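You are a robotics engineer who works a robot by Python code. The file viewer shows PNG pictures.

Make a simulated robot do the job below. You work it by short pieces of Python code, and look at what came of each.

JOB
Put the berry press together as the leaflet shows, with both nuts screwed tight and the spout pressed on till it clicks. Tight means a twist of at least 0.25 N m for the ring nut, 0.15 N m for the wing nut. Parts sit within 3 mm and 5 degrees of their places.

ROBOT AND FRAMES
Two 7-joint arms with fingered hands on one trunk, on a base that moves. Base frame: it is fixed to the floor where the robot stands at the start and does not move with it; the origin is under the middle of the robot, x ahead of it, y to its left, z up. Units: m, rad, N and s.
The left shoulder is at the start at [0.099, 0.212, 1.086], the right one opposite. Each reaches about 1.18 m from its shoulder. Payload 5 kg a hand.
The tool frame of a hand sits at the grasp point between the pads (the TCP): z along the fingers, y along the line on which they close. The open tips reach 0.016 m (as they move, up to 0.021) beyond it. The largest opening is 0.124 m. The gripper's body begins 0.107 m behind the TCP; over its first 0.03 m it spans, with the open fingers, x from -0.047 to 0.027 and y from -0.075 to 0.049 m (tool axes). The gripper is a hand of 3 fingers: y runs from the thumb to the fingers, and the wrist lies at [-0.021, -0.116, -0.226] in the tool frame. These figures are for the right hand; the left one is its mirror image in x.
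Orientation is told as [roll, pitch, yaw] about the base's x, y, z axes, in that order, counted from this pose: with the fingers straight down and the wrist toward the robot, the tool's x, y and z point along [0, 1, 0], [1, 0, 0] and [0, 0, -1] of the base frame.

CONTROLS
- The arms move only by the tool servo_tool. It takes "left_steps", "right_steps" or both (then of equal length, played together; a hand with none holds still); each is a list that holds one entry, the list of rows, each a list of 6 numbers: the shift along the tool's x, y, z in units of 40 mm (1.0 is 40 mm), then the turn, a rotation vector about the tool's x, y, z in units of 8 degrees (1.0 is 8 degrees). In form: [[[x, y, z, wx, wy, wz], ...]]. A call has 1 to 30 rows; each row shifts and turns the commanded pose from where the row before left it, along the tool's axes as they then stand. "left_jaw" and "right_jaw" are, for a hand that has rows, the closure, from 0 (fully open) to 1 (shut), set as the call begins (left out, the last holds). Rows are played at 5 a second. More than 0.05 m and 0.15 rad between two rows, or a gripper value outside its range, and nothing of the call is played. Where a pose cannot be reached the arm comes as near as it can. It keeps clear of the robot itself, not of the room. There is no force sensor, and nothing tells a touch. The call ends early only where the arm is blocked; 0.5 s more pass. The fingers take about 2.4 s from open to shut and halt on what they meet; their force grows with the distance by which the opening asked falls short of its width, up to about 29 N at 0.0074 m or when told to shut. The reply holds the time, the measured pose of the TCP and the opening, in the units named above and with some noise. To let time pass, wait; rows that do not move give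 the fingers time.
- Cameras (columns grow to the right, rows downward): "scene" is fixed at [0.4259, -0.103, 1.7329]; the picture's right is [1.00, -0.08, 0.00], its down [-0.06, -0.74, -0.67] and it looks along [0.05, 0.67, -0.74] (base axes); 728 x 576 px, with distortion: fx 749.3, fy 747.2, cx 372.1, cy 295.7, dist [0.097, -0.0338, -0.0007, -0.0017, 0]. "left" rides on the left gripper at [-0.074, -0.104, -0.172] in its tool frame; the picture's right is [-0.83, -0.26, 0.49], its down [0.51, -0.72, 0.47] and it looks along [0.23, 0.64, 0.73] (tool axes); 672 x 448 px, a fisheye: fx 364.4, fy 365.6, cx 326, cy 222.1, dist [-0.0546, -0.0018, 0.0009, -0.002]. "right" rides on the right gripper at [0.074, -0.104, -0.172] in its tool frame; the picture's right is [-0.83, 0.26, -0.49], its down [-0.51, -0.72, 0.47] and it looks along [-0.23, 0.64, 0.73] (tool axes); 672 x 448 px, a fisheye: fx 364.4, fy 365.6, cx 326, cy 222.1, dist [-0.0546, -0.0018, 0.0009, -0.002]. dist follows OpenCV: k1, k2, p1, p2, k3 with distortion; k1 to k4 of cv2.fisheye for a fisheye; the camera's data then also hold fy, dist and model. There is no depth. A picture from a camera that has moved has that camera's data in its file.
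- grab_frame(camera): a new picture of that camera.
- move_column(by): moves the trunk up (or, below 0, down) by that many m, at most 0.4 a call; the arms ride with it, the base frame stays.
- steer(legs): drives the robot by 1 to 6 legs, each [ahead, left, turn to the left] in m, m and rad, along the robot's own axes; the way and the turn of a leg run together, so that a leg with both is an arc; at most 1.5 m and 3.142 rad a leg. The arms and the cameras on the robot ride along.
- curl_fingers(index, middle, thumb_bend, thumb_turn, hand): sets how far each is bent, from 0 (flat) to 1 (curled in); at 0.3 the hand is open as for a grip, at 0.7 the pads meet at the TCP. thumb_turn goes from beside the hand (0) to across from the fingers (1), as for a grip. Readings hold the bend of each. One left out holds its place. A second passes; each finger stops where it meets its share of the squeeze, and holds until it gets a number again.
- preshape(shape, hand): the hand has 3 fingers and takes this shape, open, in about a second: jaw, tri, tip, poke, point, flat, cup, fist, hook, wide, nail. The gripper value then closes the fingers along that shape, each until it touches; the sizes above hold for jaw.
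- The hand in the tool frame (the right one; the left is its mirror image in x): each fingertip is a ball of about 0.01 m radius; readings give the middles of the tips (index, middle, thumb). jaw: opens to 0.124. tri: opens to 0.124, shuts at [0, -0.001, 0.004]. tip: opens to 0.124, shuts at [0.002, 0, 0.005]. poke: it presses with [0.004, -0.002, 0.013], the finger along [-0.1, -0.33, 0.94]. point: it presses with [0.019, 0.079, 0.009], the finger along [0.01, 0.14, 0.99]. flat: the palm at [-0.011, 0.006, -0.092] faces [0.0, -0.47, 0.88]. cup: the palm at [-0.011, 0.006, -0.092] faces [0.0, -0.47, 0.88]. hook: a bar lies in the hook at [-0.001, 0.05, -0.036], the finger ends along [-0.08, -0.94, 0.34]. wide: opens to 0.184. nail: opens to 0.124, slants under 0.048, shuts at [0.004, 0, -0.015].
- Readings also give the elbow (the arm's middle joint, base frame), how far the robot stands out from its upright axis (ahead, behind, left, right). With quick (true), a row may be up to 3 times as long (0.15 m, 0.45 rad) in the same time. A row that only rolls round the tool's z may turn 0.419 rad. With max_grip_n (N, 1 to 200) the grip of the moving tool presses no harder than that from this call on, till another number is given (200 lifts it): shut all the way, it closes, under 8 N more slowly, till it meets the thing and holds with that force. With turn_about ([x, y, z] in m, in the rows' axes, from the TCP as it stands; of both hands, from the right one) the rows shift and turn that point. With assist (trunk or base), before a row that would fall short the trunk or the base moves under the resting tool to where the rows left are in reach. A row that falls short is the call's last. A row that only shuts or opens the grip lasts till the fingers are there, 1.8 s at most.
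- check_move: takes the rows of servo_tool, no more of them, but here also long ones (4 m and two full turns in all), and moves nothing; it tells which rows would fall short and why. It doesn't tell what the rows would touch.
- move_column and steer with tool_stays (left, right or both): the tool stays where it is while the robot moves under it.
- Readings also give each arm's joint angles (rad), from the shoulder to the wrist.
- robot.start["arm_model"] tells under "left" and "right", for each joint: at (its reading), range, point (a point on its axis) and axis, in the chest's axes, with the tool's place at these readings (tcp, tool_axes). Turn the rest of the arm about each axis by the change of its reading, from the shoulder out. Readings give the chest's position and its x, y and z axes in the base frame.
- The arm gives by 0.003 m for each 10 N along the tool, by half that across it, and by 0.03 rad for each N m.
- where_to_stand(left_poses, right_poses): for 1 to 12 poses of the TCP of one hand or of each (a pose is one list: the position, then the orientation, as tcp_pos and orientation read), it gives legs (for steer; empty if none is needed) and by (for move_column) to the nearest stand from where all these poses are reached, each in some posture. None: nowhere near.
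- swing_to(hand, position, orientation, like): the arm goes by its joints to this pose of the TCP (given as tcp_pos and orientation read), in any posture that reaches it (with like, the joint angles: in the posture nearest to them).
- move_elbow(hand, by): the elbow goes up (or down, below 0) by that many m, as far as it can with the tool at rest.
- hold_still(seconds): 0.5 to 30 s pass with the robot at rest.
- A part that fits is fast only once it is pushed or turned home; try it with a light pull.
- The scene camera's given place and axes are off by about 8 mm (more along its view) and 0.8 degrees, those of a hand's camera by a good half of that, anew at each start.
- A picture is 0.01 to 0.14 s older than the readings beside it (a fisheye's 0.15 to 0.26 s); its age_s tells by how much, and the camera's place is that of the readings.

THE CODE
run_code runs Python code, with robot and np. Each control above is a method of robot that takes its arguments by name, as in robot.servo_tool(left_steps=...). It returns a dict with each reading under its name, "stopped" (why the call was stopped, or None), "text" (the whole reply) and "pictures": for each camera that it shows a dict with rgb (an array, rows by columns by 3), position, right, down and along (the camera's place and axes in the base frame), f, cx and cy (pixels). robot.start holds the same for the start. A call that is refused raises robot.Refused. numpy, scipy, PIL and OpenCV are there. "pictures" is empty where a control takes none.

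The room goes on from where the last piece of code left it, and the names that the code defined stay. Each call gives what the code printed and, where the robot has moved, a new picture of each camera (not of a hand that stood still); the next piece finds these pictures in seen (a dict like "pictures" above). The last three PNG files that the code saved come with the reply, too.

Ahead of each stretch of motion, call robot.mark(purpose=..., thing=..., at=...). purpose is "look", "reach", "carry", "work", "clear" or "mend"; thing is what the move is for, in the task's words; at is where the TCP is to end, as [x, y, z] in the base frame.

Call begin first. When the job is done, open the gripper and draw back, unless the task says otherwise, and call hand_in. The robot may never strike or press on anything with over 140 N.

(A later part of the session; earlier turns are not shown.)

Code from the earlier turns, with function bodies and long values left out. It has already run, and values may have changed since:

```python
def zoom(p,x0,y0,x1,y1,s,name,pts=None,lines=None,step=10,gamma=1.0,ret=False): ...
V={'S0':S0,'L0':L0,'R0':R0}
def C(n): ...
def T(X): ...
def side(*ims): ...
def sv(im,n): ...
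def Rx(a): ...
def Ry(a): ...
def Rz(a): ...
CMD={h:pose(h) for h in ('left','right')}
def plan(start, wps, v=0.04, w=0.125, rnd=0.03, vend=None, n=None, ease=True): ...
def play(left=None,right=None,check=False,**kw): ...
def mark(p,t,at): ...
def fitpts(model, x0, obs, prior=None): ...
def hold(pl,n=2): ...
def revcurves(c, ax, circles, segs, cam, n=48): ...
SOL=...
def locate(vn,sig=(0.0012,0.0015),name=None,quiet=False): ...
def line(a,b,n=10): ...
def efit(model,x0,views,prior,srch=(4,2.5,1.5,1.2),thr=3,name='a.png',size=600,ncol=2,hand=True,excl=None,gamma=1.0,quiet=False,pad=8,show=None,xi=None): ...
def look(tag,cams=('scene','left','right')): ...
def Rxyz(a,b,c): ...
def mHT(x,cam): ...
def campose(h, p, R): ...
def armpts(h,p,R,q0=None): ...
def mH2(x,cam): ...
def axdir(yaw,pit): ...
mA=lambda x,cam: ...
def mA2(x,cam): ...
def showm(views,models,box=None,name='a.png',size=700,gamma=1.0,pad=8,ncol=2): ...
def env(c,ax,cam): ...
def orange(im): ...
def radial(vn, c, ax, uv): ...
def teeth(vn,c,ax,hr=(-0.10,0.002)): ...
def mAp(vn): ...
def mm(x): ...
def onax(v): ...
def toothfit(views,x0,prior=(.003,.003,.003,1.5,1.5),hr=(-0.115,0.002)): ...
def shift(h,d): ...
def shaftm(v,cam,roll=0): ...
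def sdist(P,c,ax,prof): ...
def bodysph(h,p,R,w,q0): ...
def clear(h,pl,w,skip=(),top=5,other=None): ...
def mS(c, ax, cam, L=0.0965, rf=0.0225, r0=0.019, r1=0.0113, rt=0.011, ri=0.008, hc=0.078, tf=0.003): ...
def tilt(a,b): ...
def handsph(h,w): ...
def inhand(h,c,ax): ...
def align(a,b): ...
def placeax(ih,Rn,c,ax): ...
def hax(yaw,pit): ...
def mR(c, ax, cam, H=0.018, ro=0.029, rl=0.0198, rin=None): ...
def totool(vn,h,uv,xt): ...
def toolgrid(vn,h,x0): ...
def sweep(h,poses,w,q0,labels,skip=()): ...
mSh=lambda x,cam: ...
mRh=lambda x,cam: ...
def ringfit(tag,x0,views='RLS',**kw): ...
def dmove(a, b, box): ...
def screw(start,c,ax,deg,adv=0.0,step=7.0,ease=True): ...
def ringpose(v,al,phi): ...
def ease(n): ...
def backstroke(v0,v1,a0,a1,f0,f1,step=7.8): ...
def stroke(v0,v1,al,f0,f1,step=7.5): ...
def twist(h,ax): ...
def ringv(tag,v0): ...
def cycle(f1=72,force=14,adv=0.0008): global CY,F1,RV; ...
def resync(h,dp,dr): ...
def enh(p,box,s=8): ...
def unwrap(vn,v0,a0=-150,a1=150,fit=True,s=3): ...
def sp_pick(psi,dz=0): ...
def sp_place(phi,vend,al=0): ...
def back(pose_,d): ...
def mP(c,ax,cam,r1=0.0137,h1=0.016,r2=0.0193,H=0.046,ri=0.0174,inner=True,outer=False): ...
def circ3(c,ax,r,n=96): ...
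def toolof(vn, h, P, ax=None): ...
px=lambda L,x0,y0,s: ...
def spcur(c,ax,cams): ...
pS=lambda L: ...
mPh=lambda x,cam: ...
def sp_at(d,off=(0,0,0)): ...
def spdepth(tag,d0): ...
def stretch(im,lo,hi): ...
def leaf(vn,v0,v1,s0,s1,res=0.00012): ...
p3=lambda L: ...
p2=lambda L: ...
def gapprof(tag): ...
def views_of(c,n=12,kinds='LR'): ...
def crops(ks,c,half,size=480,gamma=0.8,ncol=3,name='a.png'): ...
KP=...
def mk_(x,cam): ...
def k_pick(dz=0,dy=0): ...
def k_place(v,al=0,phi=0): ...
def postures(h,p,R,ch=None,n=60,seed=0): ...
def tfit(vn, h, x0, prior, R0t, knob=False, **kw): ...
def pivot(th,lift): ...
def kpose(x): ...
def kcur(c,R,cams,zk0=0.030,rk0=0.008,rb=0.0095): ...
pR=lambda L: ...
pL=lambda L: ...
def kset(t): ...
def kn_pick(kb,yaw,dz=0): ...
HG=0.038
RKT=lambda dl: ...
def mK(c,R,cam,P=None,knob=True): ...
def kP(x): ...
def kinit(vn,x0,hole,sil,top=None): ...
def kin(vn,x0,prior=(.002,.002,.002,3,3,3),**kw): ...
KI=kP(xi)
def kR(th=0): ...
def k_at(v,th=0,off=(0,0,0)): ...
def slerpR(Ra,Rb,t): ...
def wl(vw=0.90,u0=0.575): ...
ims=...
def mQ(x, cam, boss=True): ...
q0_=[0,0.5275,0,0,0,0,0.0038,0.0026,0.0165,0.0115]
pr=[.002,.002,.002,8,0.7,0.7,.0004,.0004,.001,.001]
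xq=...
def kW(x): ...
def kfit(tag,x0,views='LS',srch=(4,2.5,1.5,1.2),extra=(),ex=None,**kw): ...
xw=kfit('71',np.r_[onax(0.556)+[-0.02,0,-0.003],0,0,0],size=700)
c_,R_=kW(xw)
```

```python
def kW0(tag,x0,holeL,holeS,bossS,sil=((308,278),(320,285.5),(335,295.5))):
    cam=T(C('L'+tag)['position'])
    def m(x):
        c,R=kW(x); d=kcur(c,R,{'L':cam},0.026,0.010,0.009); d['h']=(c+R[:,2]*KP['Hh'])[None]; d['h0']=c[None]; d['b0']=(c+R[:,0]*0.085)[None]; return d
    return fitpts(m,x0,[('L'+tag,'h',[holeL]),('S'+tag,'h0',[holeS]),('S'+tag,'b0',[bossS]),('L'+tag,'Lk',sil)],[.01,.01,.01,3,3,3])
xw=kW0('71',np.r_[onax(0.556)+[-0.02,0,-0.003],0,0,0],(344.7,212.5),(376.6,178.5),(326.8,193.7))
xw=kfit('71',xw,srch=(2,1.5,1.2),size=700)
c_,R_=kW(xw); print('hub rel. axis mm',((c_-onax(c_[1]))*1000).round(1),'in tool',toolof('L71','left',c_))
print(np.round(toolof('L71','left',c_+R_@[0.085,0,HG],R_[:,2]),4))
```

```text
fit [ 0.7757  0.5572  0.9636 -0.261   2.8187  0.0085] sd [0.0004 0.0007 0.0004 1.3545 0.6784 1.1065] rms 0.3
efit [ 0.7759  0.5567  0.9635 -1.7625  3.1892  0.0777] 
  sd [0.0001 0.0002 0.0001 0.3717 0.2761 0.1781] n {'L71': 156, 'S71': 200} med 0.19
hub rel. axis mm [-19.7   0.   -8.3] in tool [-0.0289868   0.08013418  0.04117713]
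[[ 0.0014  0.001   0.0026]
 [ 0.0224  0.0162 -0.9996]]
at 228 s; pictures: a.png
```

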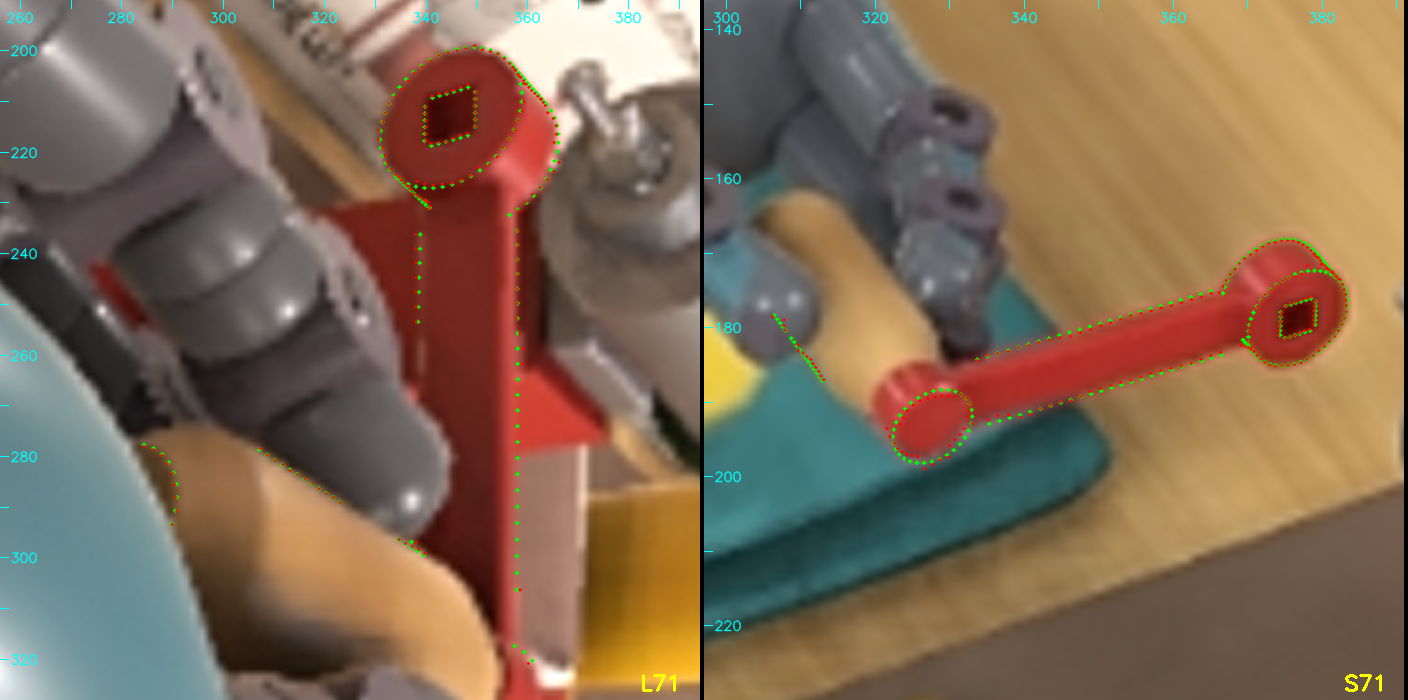

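```python
def setKI(xw):
    global KI
    c_,R_=kW(xw); p,R=CMD['left']; KI=(R.T@(c_-p),R.T@R_)
setKI(xw); KI=(KI[0],KI[1]@Rx(0.4*0))
QO=np.array([0.0,0,-0.3]); QT=-0.5
tg=k_at(0.548,QT,QO); mark('carry','crank',tg[0])
pl=plan(CMD['left'],[k_at(0.554,QT,QO+[-3,0,0]),tg],v=0.008,rnd=0.004)
play(left=hold(pl,2))
look('72',('left','scene'))
shaft=lambda: mQ(xq,np.zeros(3))[1]
xw=kfit('72',np.r_[onax(0.548)+QO/1000,0,0.5,0],srch=(3,2,1.5,1.2),size=700,extra=shaft())
c_,R_=kW(xw); print('hub rel. axis mm',((c_-onax(c_[1]))*1000).round(1))
sv(side(zoom(V['L72'],325,190,405,260,10,0,ret=True,gamma=0.8),zoom(V['S72'],355,155,415,205,11,0,ret=True)),'b.png')
```

```text
left t= 229.5 p [0.711  0.5905 0.9765] rpy [-88.29  20.91   0.32] w 0.0142 q [ 0.8   1.18 -0.56  1.61  2.57 -0.7   0.32] elb [0.17 0.89 1.08]
   err mm [ 0.3 -0.6  0.2] deg [-0.05  0.14  0.25]
L72 pts 20 edges 245 shift(table) mm [-0.  -0.3 -0.1] rot mrad [ 2.  -0.7  0.2] med 0.38
efit [ 0.7952  0.5481  0.9739  0.3134 -1.766  -1.0884] 
  sd [0.0001 0.0002 0.0001 0.5252 0.2032 0.2803] n {'L72': 160, 'S72': 211} med 0.23
hub rel. axis mm [-0.3  0.   2.1]
at 230 s; pictures: scene, left, a.png, b.png
```

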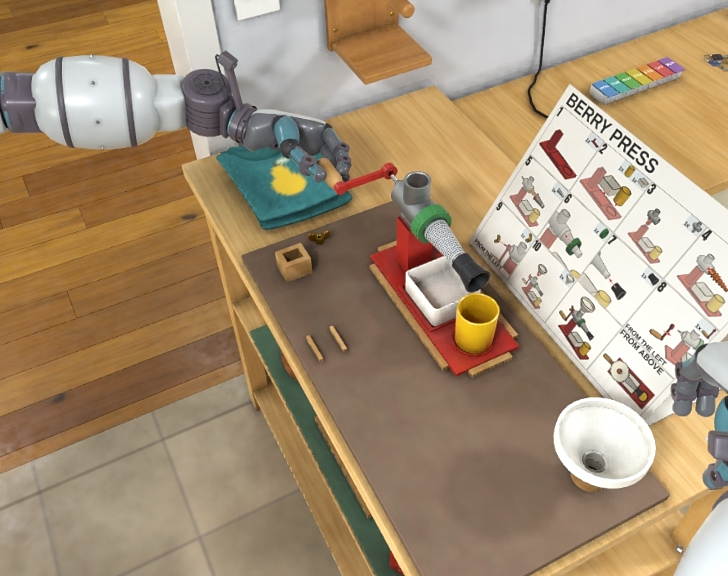

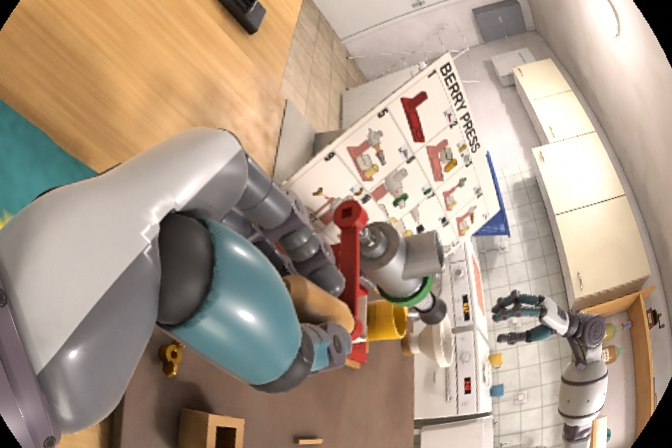

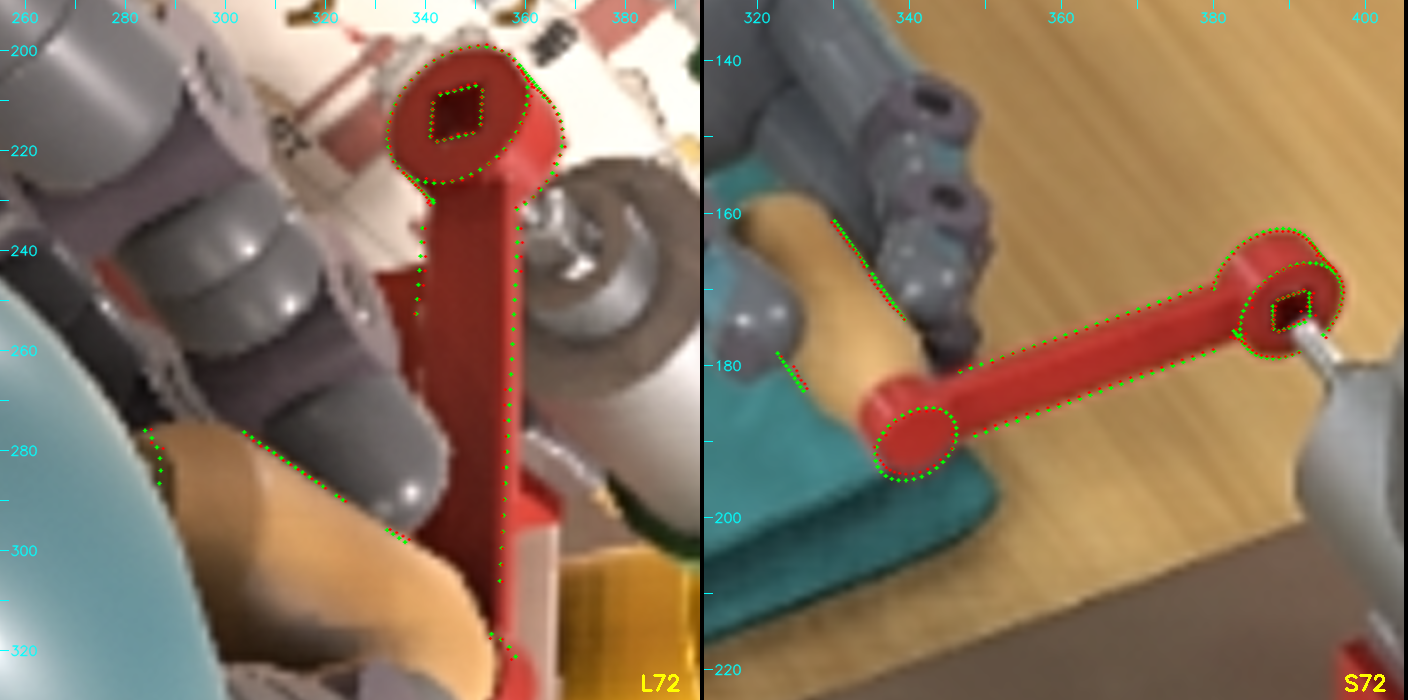

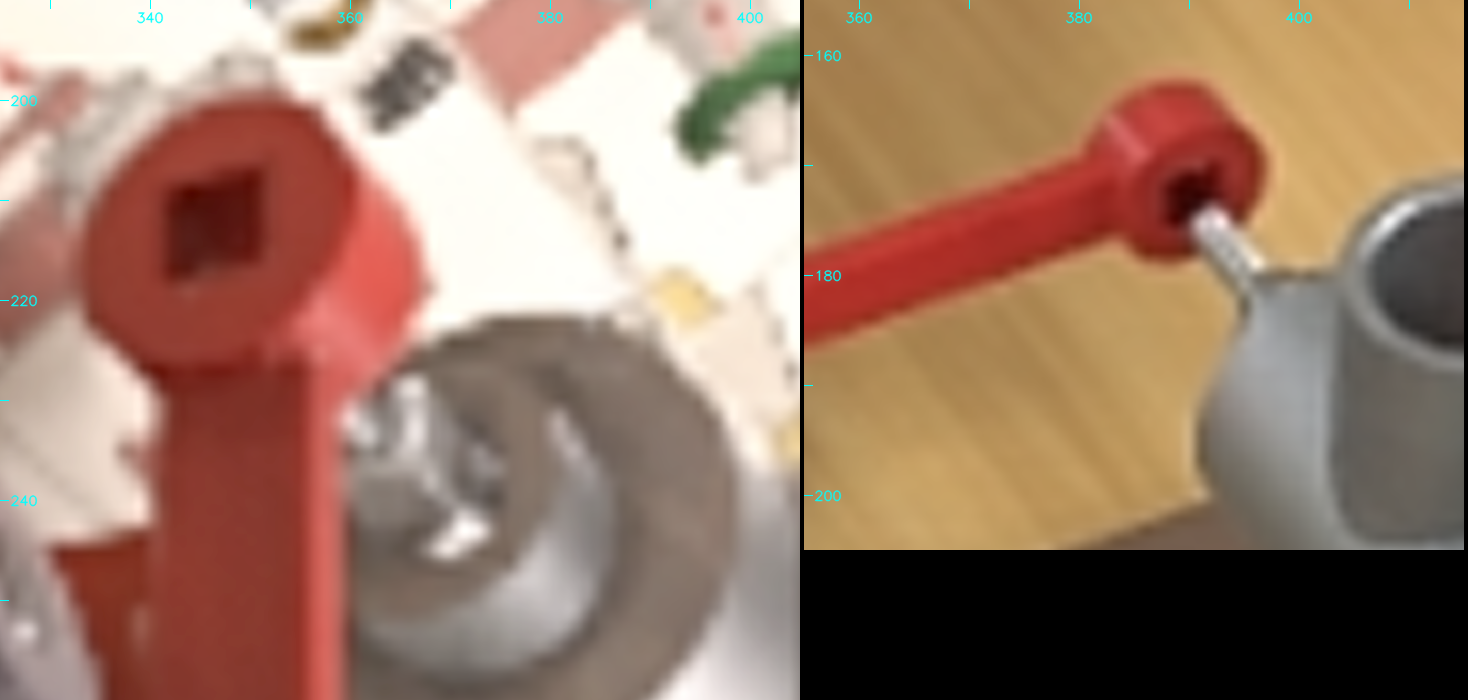

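```python
xq72=efit(lambda x,cam:(lambda cs:(cs[0],cs[1]+mK(*kW(xw),cam)[1]))(mQ(x,cam)),xq,['L72','S72'],[.001,.001,.001,0,0,0,0,0,0,0],srch=(2,1.5,1.2),hand=False,thr=4,name=None)
print(np.round(toolof('L72','left',c_+R_@[0.085,0,HG],R_[:,2]),4),toolof('L72','left',c_))
setKI(xw); QO=np.array([xq72[0],0,xq72[2]])*500+QO*0.5; print(QO)
tg=k_at(0.5305,QT,QO); mark('carry','crank',tg[0])
pl=[k_at(v_,QT,QO) for v_ in (0.5475,0.5465,0.544,0.540,0.536,0.5325,0.5305)]
play(left=hold(pl,2))
look('73',('left','scene'))
xw=kfit('73',np.r_[onax(0.5305)+QO/1000,0,0.5,0],srch=(3,2,1.5,1.2),size=700,extra=shaft())
c_,R_=kW(xw); print('hub rel. axis mm',((c_-onax(c_[1]))*1000).round(1))
print(np.round(toolof('L73','left',c_+R_@[0.085,0,HG],R_[:,2]),4),toolof('L73','left',c_))
sv(side(zoom(V['L73'],320,185,400,255,10,0,ret=True,gamma=0.8),zoom(V['S73'],365,160,425,210,11,0,ret=True)),'b.png')
```

```text
efit [ 0.0002  0.5274 -0.0003  1.5     0.0961  0.0404  0.0039  0.003   0.0163  0.0112] 
  sd [0.0002 0.0003 0.0002] n {'L72': 111, 'S72': 64} med 0.33
[[ 0.0044  0.0017  0.0021]
 [ 0.0127  0.0309 -0.9994]] [-0.02879448  0.07892088  0.04213281]
[ 0.09205314  0.         -0.31286415]
left t= 231.4 p [0.7103 0.5718 0.9762] rpy [-88.69  23.09   0.89] w 0.0143 q [ 0.77  1.16 -0.53  1.66  2.48 -0.66  0.45] elb [0.17 0.89 1.07]
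   err mm [ 0.  -0.1 -0.8] deg [-0.16  0.04 -0.11]
L73 pts 22 edges 215 shift(table) mm [-0.9 -1.9 -2.2] rot mrad [ 2.5 -0.9  0.6] med 0.37
efit [ 0.7941  0.5291  0.9708  0.2038  0.5081 -0.9881] 
  sd [0.0002 0.0002 0.0001 0.3915 0.2195 0.2025] n {'L73': 141, 'S73': 198} med 0.26
hub rel. axis mm [-1.2  0.  -1. ]
[[ 0.0018  0.0011  0.0009]
 [ 0.0037  0.0393 -0.9992]] [-0.03093364  0.07807635  0.04181118]
at 231 s; pictures: scene, left, a.png, b.png
```

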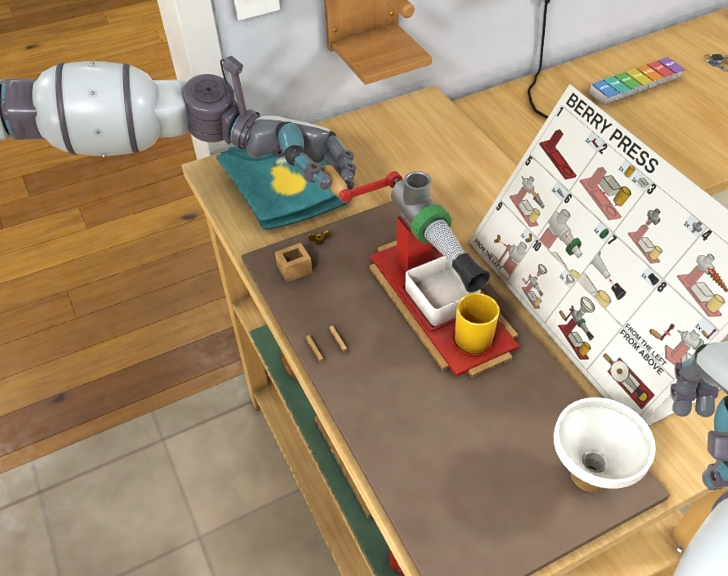

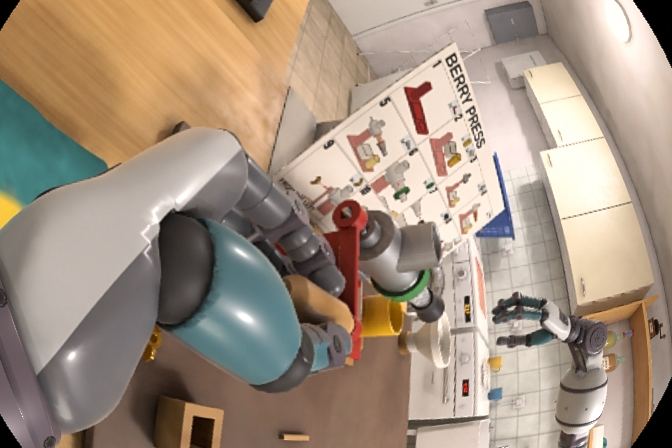

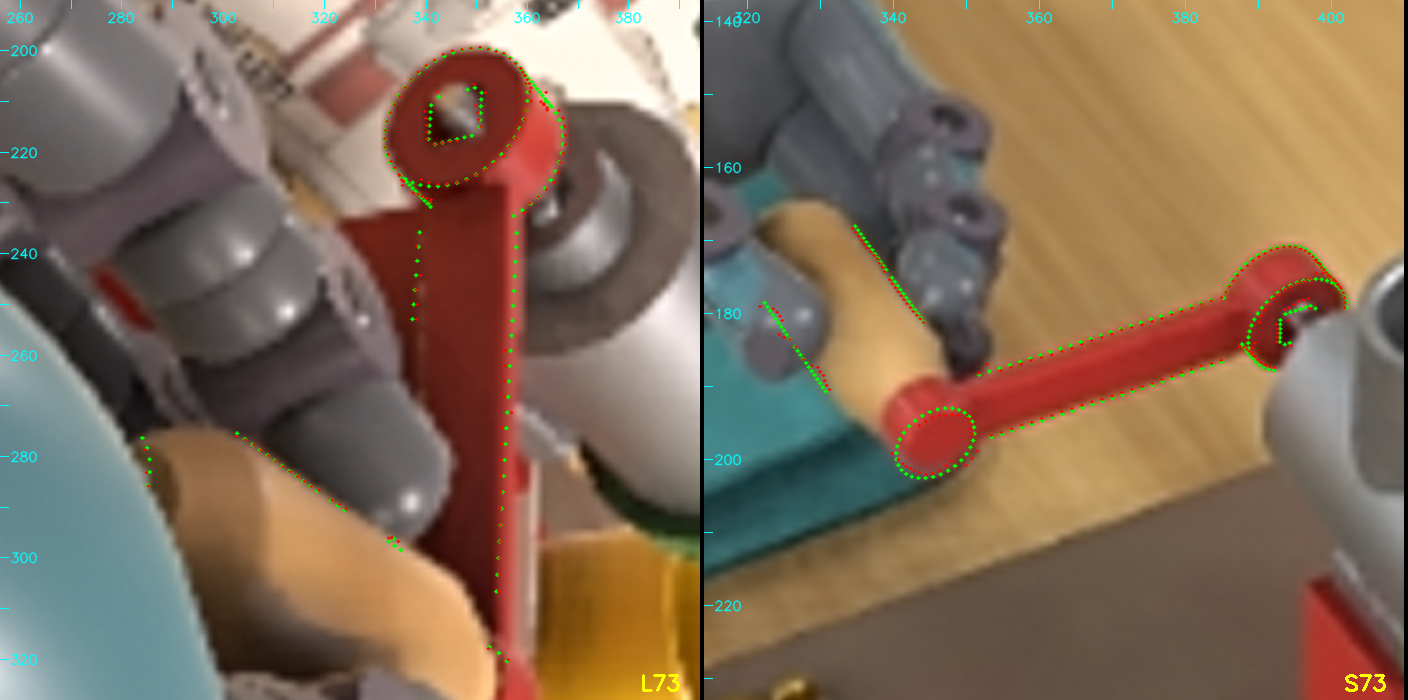

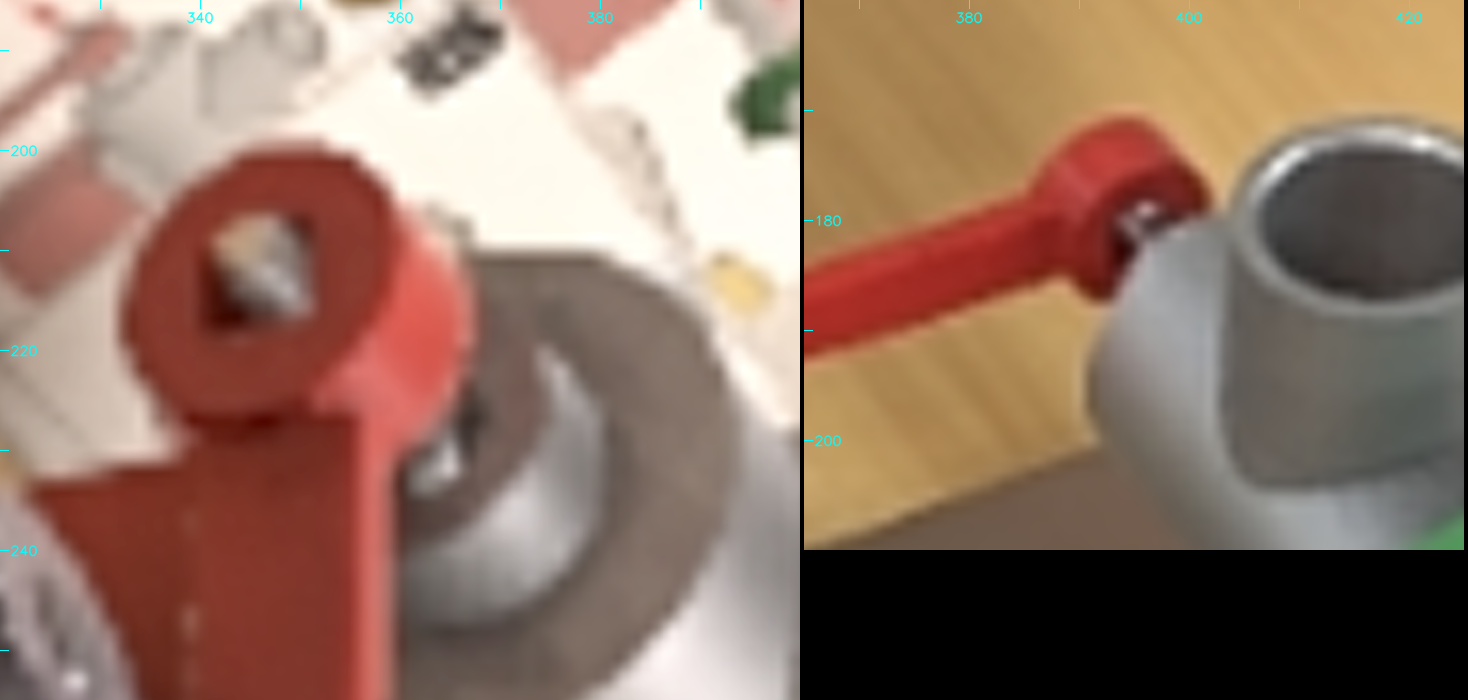

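```python
xq73=efit(lambda x,cam:(lambda cs:(cs[0],cs[1]+mK(*kW(xw),cam)[1]))(mQ(x,cam)),xq,['L73','S73','S71'],[.001,.001,.001,0,0,0,0,0,0,0],srch=(2,1.5,1.2),hand=False,thr=4,name=None)
setKI(xw); QO=np.array([xq73[0],0,xq73[2]])*600+QO*0.4; print(QO)
tg=k_at(0.522,QT,QO); mark('work','crank',tg[0])
pl=[k_at(v_,QT,QO) for v_ in (0.5293,0.529,0.5278,0.5263,0.5247,0.523)]
play(left=hold(pl,1))
look('74',('left','scene'))
xw=kfit('74',np.r_[onax(0.524)+QO/1000,0,0.5,0],srch=(3,2,1.5,1.2),size=700,extra=shaft())
c_,R_=kW(xw); print('hub rel. axis mm',((c_-onax(c_[1]))*1000).round(1))
print(np.round(toolof('L74','left',c_+R_@[0.085,0,HG],R_[:,2]),4),toolof('L74','left',c_))
sv(side(zoom(V['L74'],320,185,400,255,10,0,ret=True,gamma=0.8),zoom(V['S74'],365,160,425,210,11,0,ret=True)),'b.png')
```

```text
efit [ 0.0003  0.5274 -0.0003  1.5     0.0961  0.0404  0.0039  0.003   0.0163  0.0112] 
  sd [0.0002 0.0003 0.0002] n {'L73': 67, 'S73': 30, 'S71': 27} med 0.29
[ 0.19743468  0.         -0.28284895]
left t= 232.9 p [0.711  0.5646 0.9776] rpy [-88.75  23.2    2.04] w 0.0143 q [ 0.77  1.16 -0.53  1.68  2.46 -0.62  0.47] elb [0.16 0.89 1.08]
   err mm [0.1 0.2 0.1] deg [-0.02  0.16  0.07]
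L74 pts 22 edges 211 shift(table) mm [-0.1 -0.7 -0.2] rot mrad [ 1.6 -0.   1.1] med 0.34
efit [0.7973 0.528  0.9717 0.0375 1.4699 3.3901] 
  sd [0.0001 0.0002 0.0001 0.3039 0.1999 0.1898] n {'L74': 160, 'S74': 199} med 0.25
hub rel. axis mm [ 2.   0.  -0.1]
[[ 0.0035  0.0006  0.0024]
 [ 0.0275 -0.0128 -0.9995]] [-0.02886217  0.08013492  0.03847409]
at 233 s; pictures: scene, left, a.png, b.png
```

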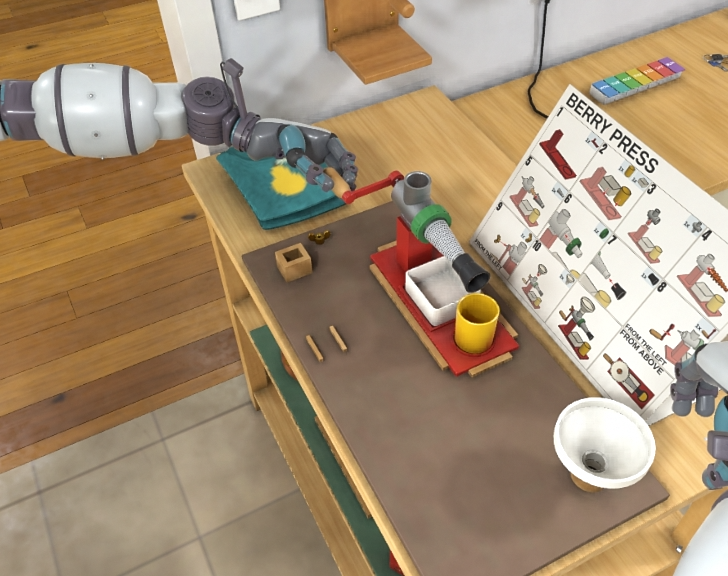

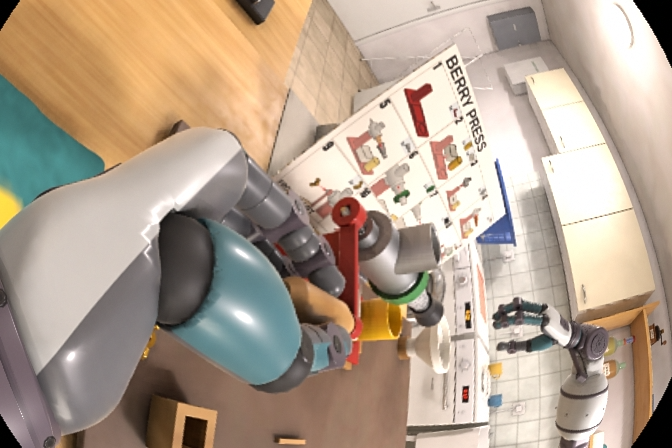

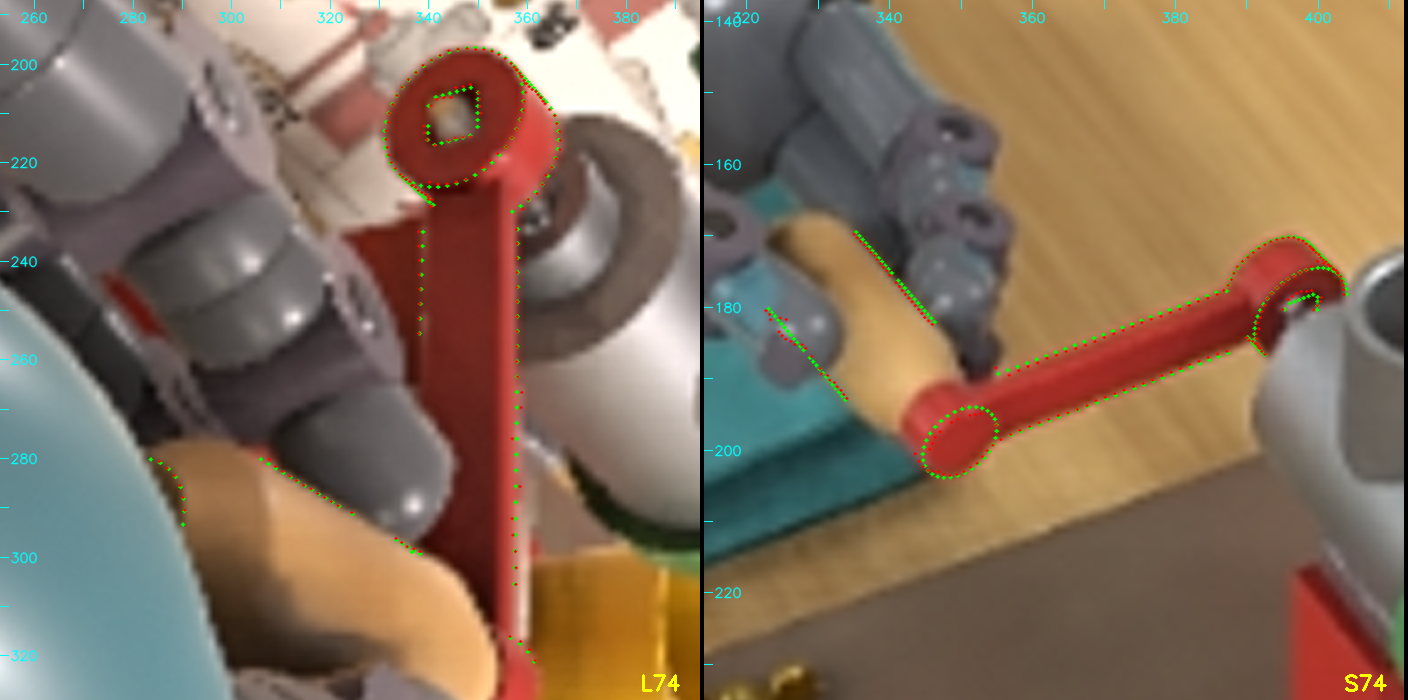

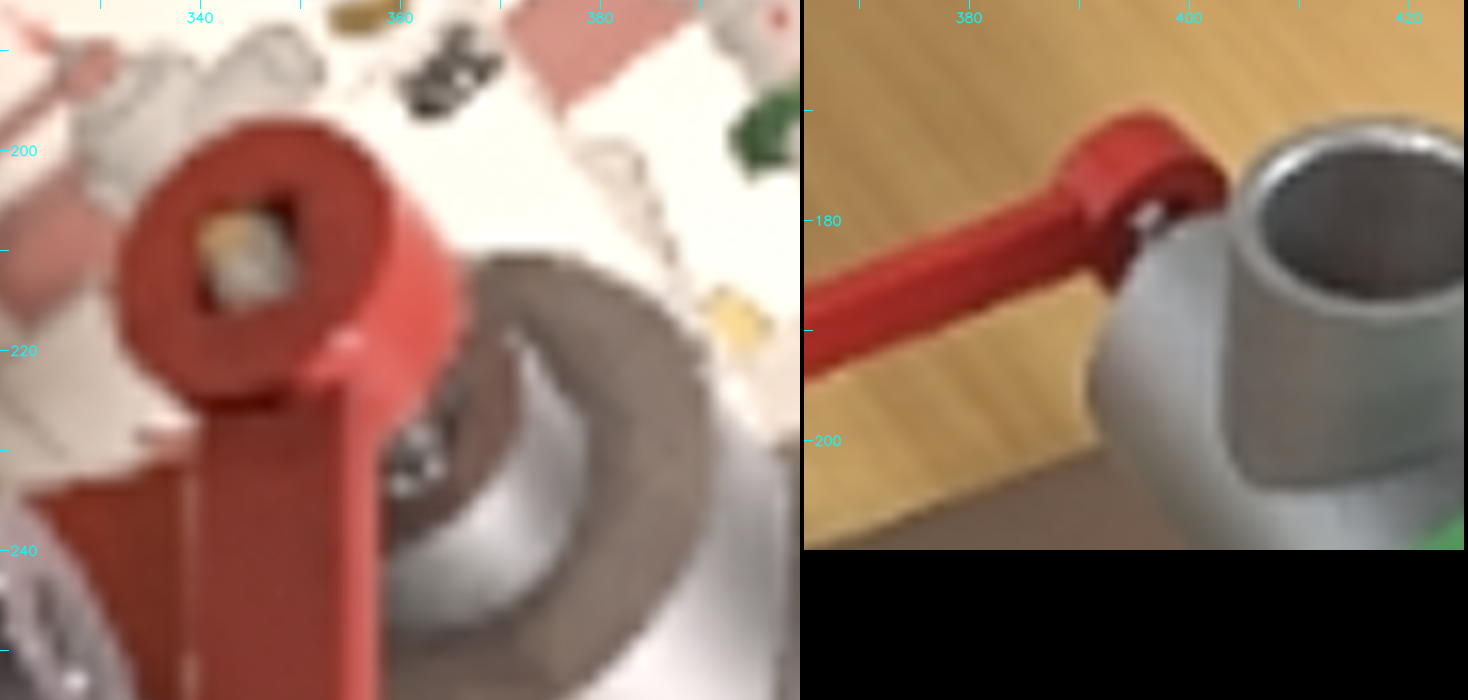

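```python
setKI(xw)
def k_at2(v,off,th=QT,yaw=0.0,pit=0.0):
    R=Rz(yaw)@Rx(pit)@kR(th)@KI[1].T; return (onax(v)+np.array(off)/1000-R@KI[0],R)
vq=xw[1]
pl=[k_at2(vq+0.0005,(du,0,-0.25),-1.0,y_) for du,y_ in ((1.3,2.8),(0.7,2.2),(0.2,1.8),(-0.2,1.5),(-0.5,1.5))]
mark('work','crank',pl[-1][0])
play(left=hold(pl,1))
def kcheck(tag,v0):
    global xw,c_,R_
    look(tag,('left','scene'))
    xw=kfit(tag,np.r_[onax(v0)+QO/1000,0,0.5,1],srch=(4,3,2,1.5,1.2),size=700,extra=shaft())
    c_,R_=kW(xw); print('hub rel. axis mm',((c_-onax(c_[1]))*1000).round(1))
    print(np.round(toolof('L'+tag,'left',c_+R_@[0.085,0,HG],R_[:,2]),4).tolist(),toolof('L'+tag,'left',c_).round(4))
    sv(side(zoom(V['L'+tag],320,185,400,255,10,0,ret=True,gamma=0.8),zoom(V['S'+tag],365,160,425,210,11,0,ret=True)),'b.png')
kcheck('75',0.526)
```

```text
left t= 234.2 p [0.7105 0.5676 0.976 ] rpy [-89.04  22.69   0.2 ] w 0.014 q [ 0.77  1.15 -0.52  1.66  2.47 -0.67  0.44] elb [0.17 0.89 1.07]
   err mm [ 0.9 -0.1 -0.7] deg [-0.26  0.12  0.23]
L75 pts 22 edges 220 shift(table) mm [-0.6 -2.2 -1.5] rot mrad [ 3.7 -1.3  0.3] med 0.33
efit [ 0.7945  0.5256  0.9714 -1.3094  1.1343  0.2395] 
  sd [0.0002 0.0002 0.0001 0.5071 0.2135 0.2466] n {'L75': 142, 'S75': 188} med 0.21
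hub rel. axis mm [-0.8  0.  -0.4]
[[0.0023, 0.0, 0.0018], [0.0353, 0.0196, -0.9992]] [-0.0302  0.0784  0.0402]
at 234 s; pictures: scene, a.png, b.png
```

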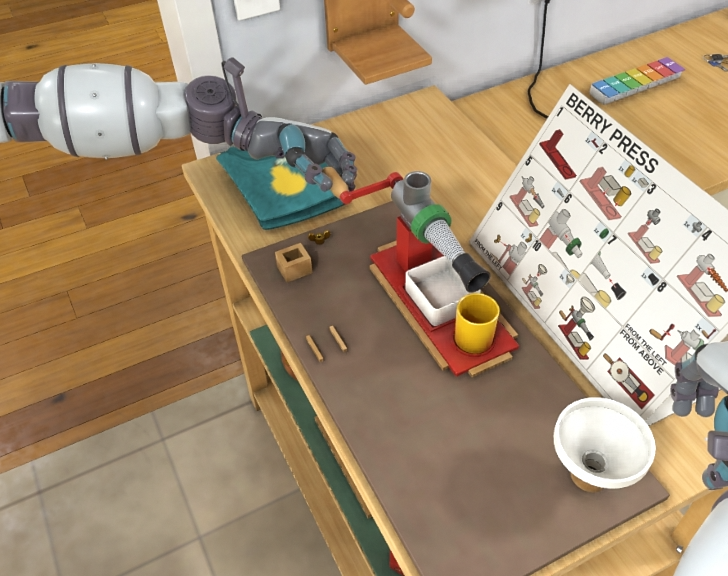

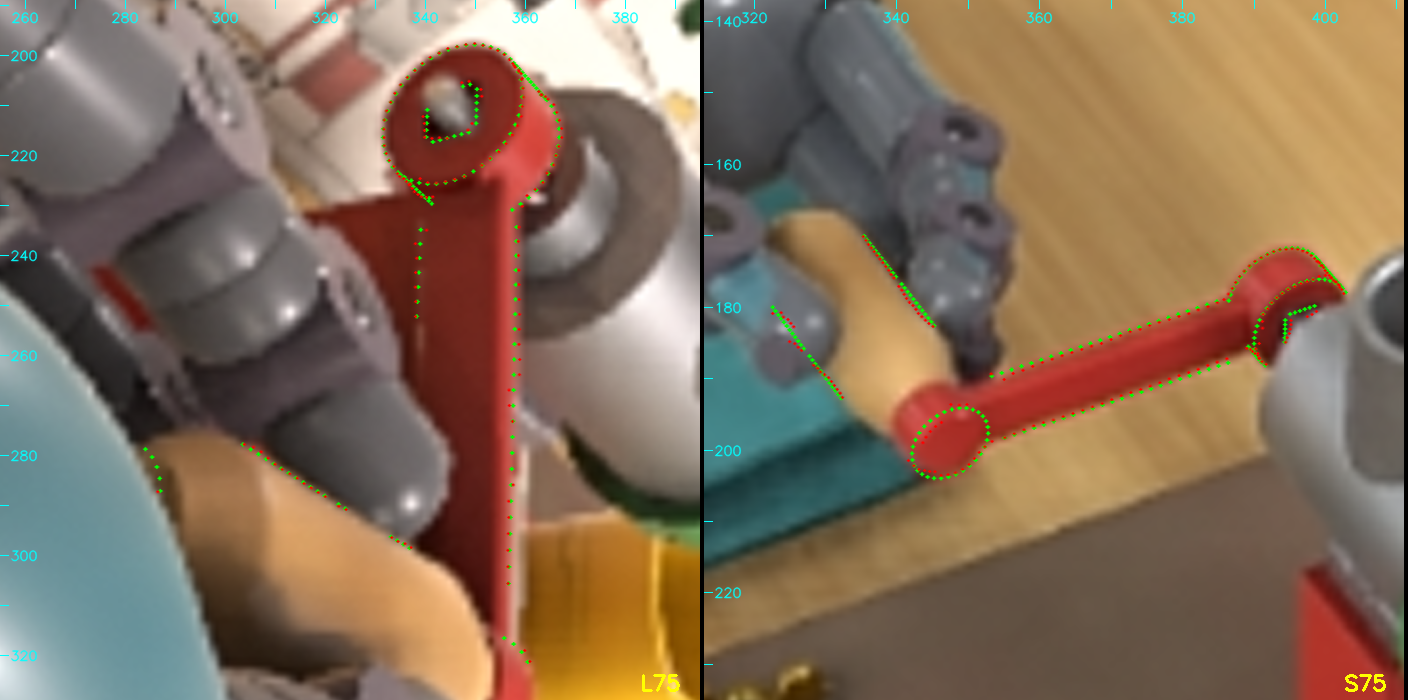

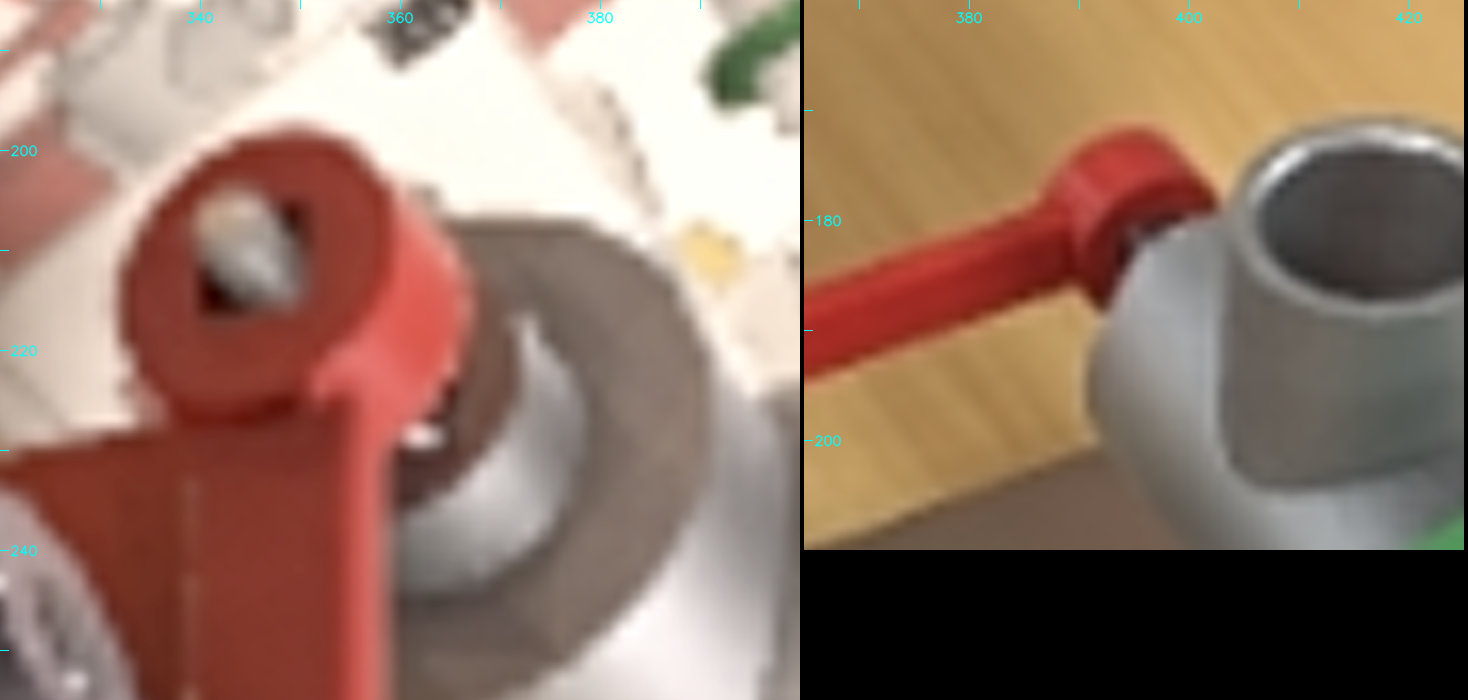

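```python
setKI(xw)
pl=[k_at2(v_,(-0.3,0,-0.35),-1.0,0.0,-0.6) for v_ in (0.5248,0.5232,0.5215,0.520,0.519)]
mark('work','crank',pl[-1][0])
play(left=hold(pl,1))
kcheck('76',0.520)
```

```text
left t= 235.5 p [0.7125 0.56   0.9761] rpy [-87.95  22.46   0.09] w 0.014 q [ 0.79  1.14 -0.54  1.66  2.45 -0.67  0.45] elb [0.17 0.89 1.07]
   err mm [ 2.3 -1.3 -1. ] deg [ 0.03  0.02 -0.03]
L76 pts 22 edges 219 shift(table) mm [-1.  -0.  -0.8] rot mrad [ 2.8 -0.9  1.7] med 0.41
efit [0.7953 0.5198 0.9714 0.9495 0.7663 0.7783] 
  sd [0.0002 0.0002 0.0001 0.2899 0.194  0.1849] n {'L76': 151, 'S76': 162} med 0.28
hub rel. axis mm [ 0.1  0.  -0.4]
[[0.0024, -0.001, 0.003], [0.0227, -0.0068, -0.9997]] [-0.0297  0.0783  0.0398]
at 236 s; pictures: scene, left, a.png, b.png
```

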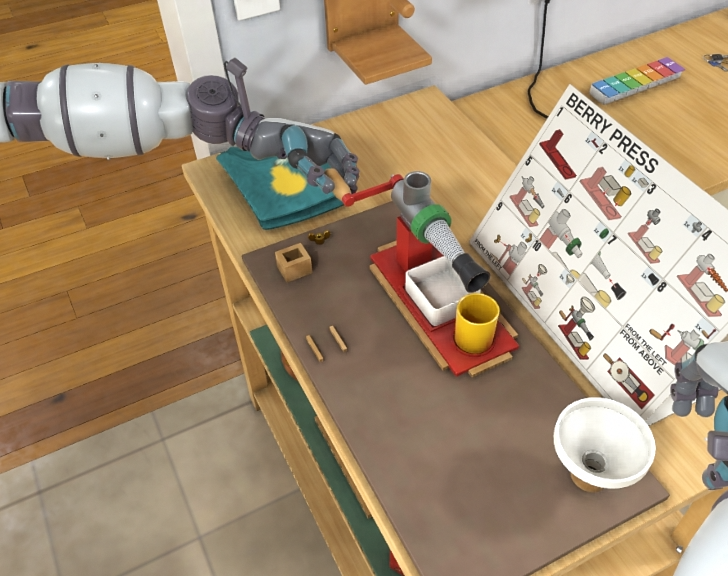

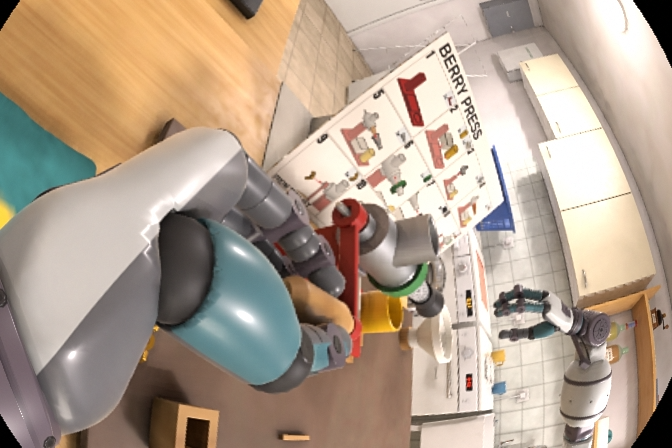

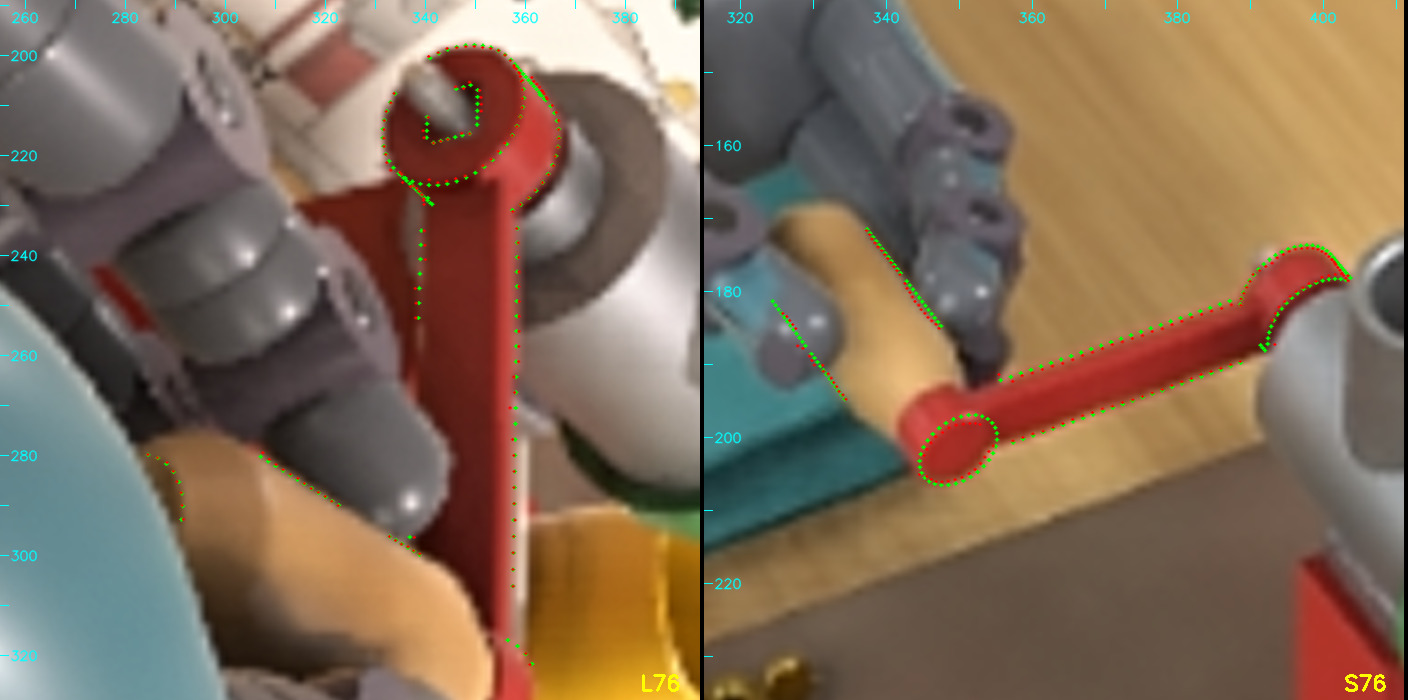

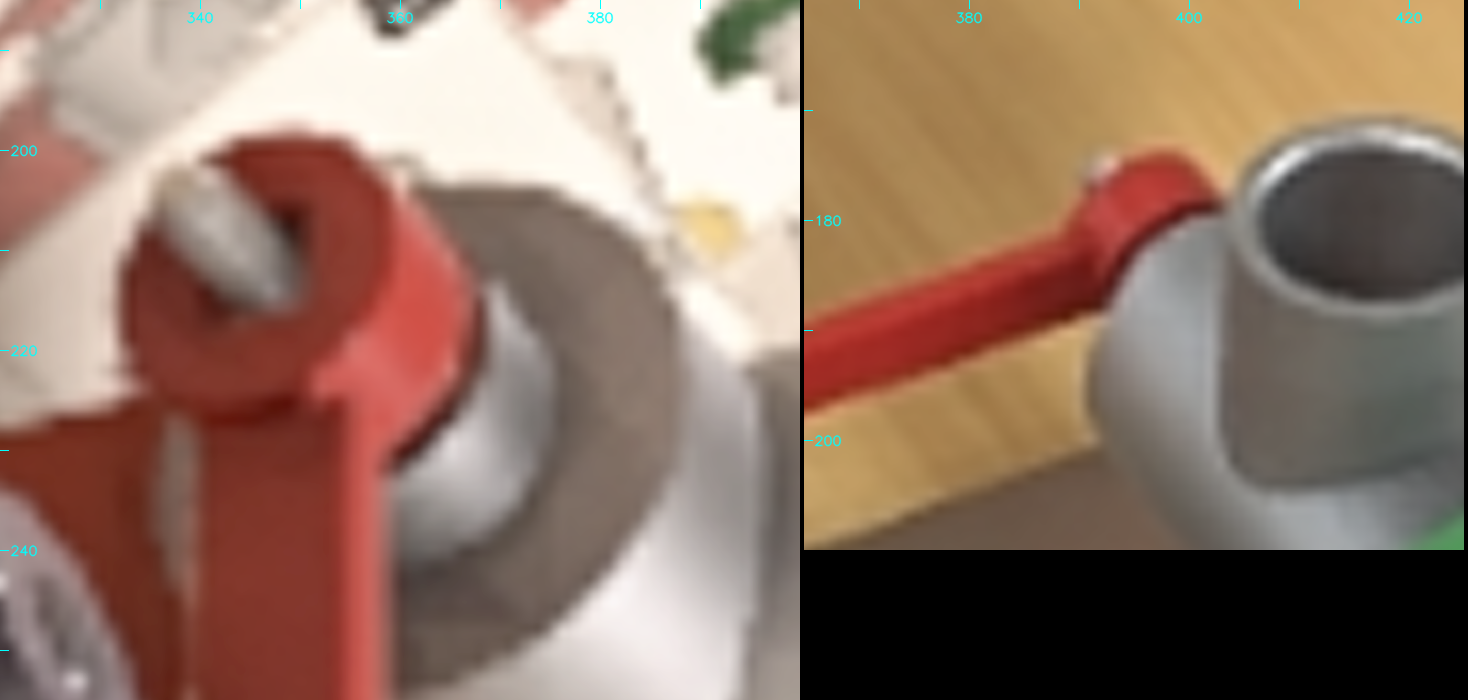

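```python
setKI(xw)
pl=[k_at2(v_,(-0.2,0,-0.35),-0.8,y_,0.3) for v_,y_ in ((0.5183,0.0),(0.5165,-0.8),(0.515,-1.5))]
mark('work','crank',pl[-1][0])
play(left=hold(pl,1))
kcheck('77',0.5175)
```

```text
left t= 236.5 p [0.7129 0.5598 0.9761] rpy [-88.75  22.4   -2.26] w 0.014 q [ 0.81  1.12 -0.54  1.63  2.45 -0.73  0.44] elb [0.18 0.88 1.06]
   err mm [ 1.3 -0.3 -0.6] deg [-0.07 -0.06  0.19]
L77 pts 22 edges 213 shift(table) mm [-1.  -1.4 -0.6] rot mrad [ 4.2 -0.5 -0.4] med 0.4
efit [ 0.7955  0.5169  0.9715  0.0697 -0.5874 -1.6124] 
  sd [0.0002 0.0002 0.0002 0.4071 0.216  0.2422] n {'L77': 147, 'S77': 159} med 0.33
hub rel. axis mm [ 0.3  0.  -0.3]
[[0.0048, 0.0012, 0.0007], [0.0206, 0.0009, -0.9998]] [-0.0291  0.0794  0.0381]
at 237 s; pictures: scene, a.png, b.png
```

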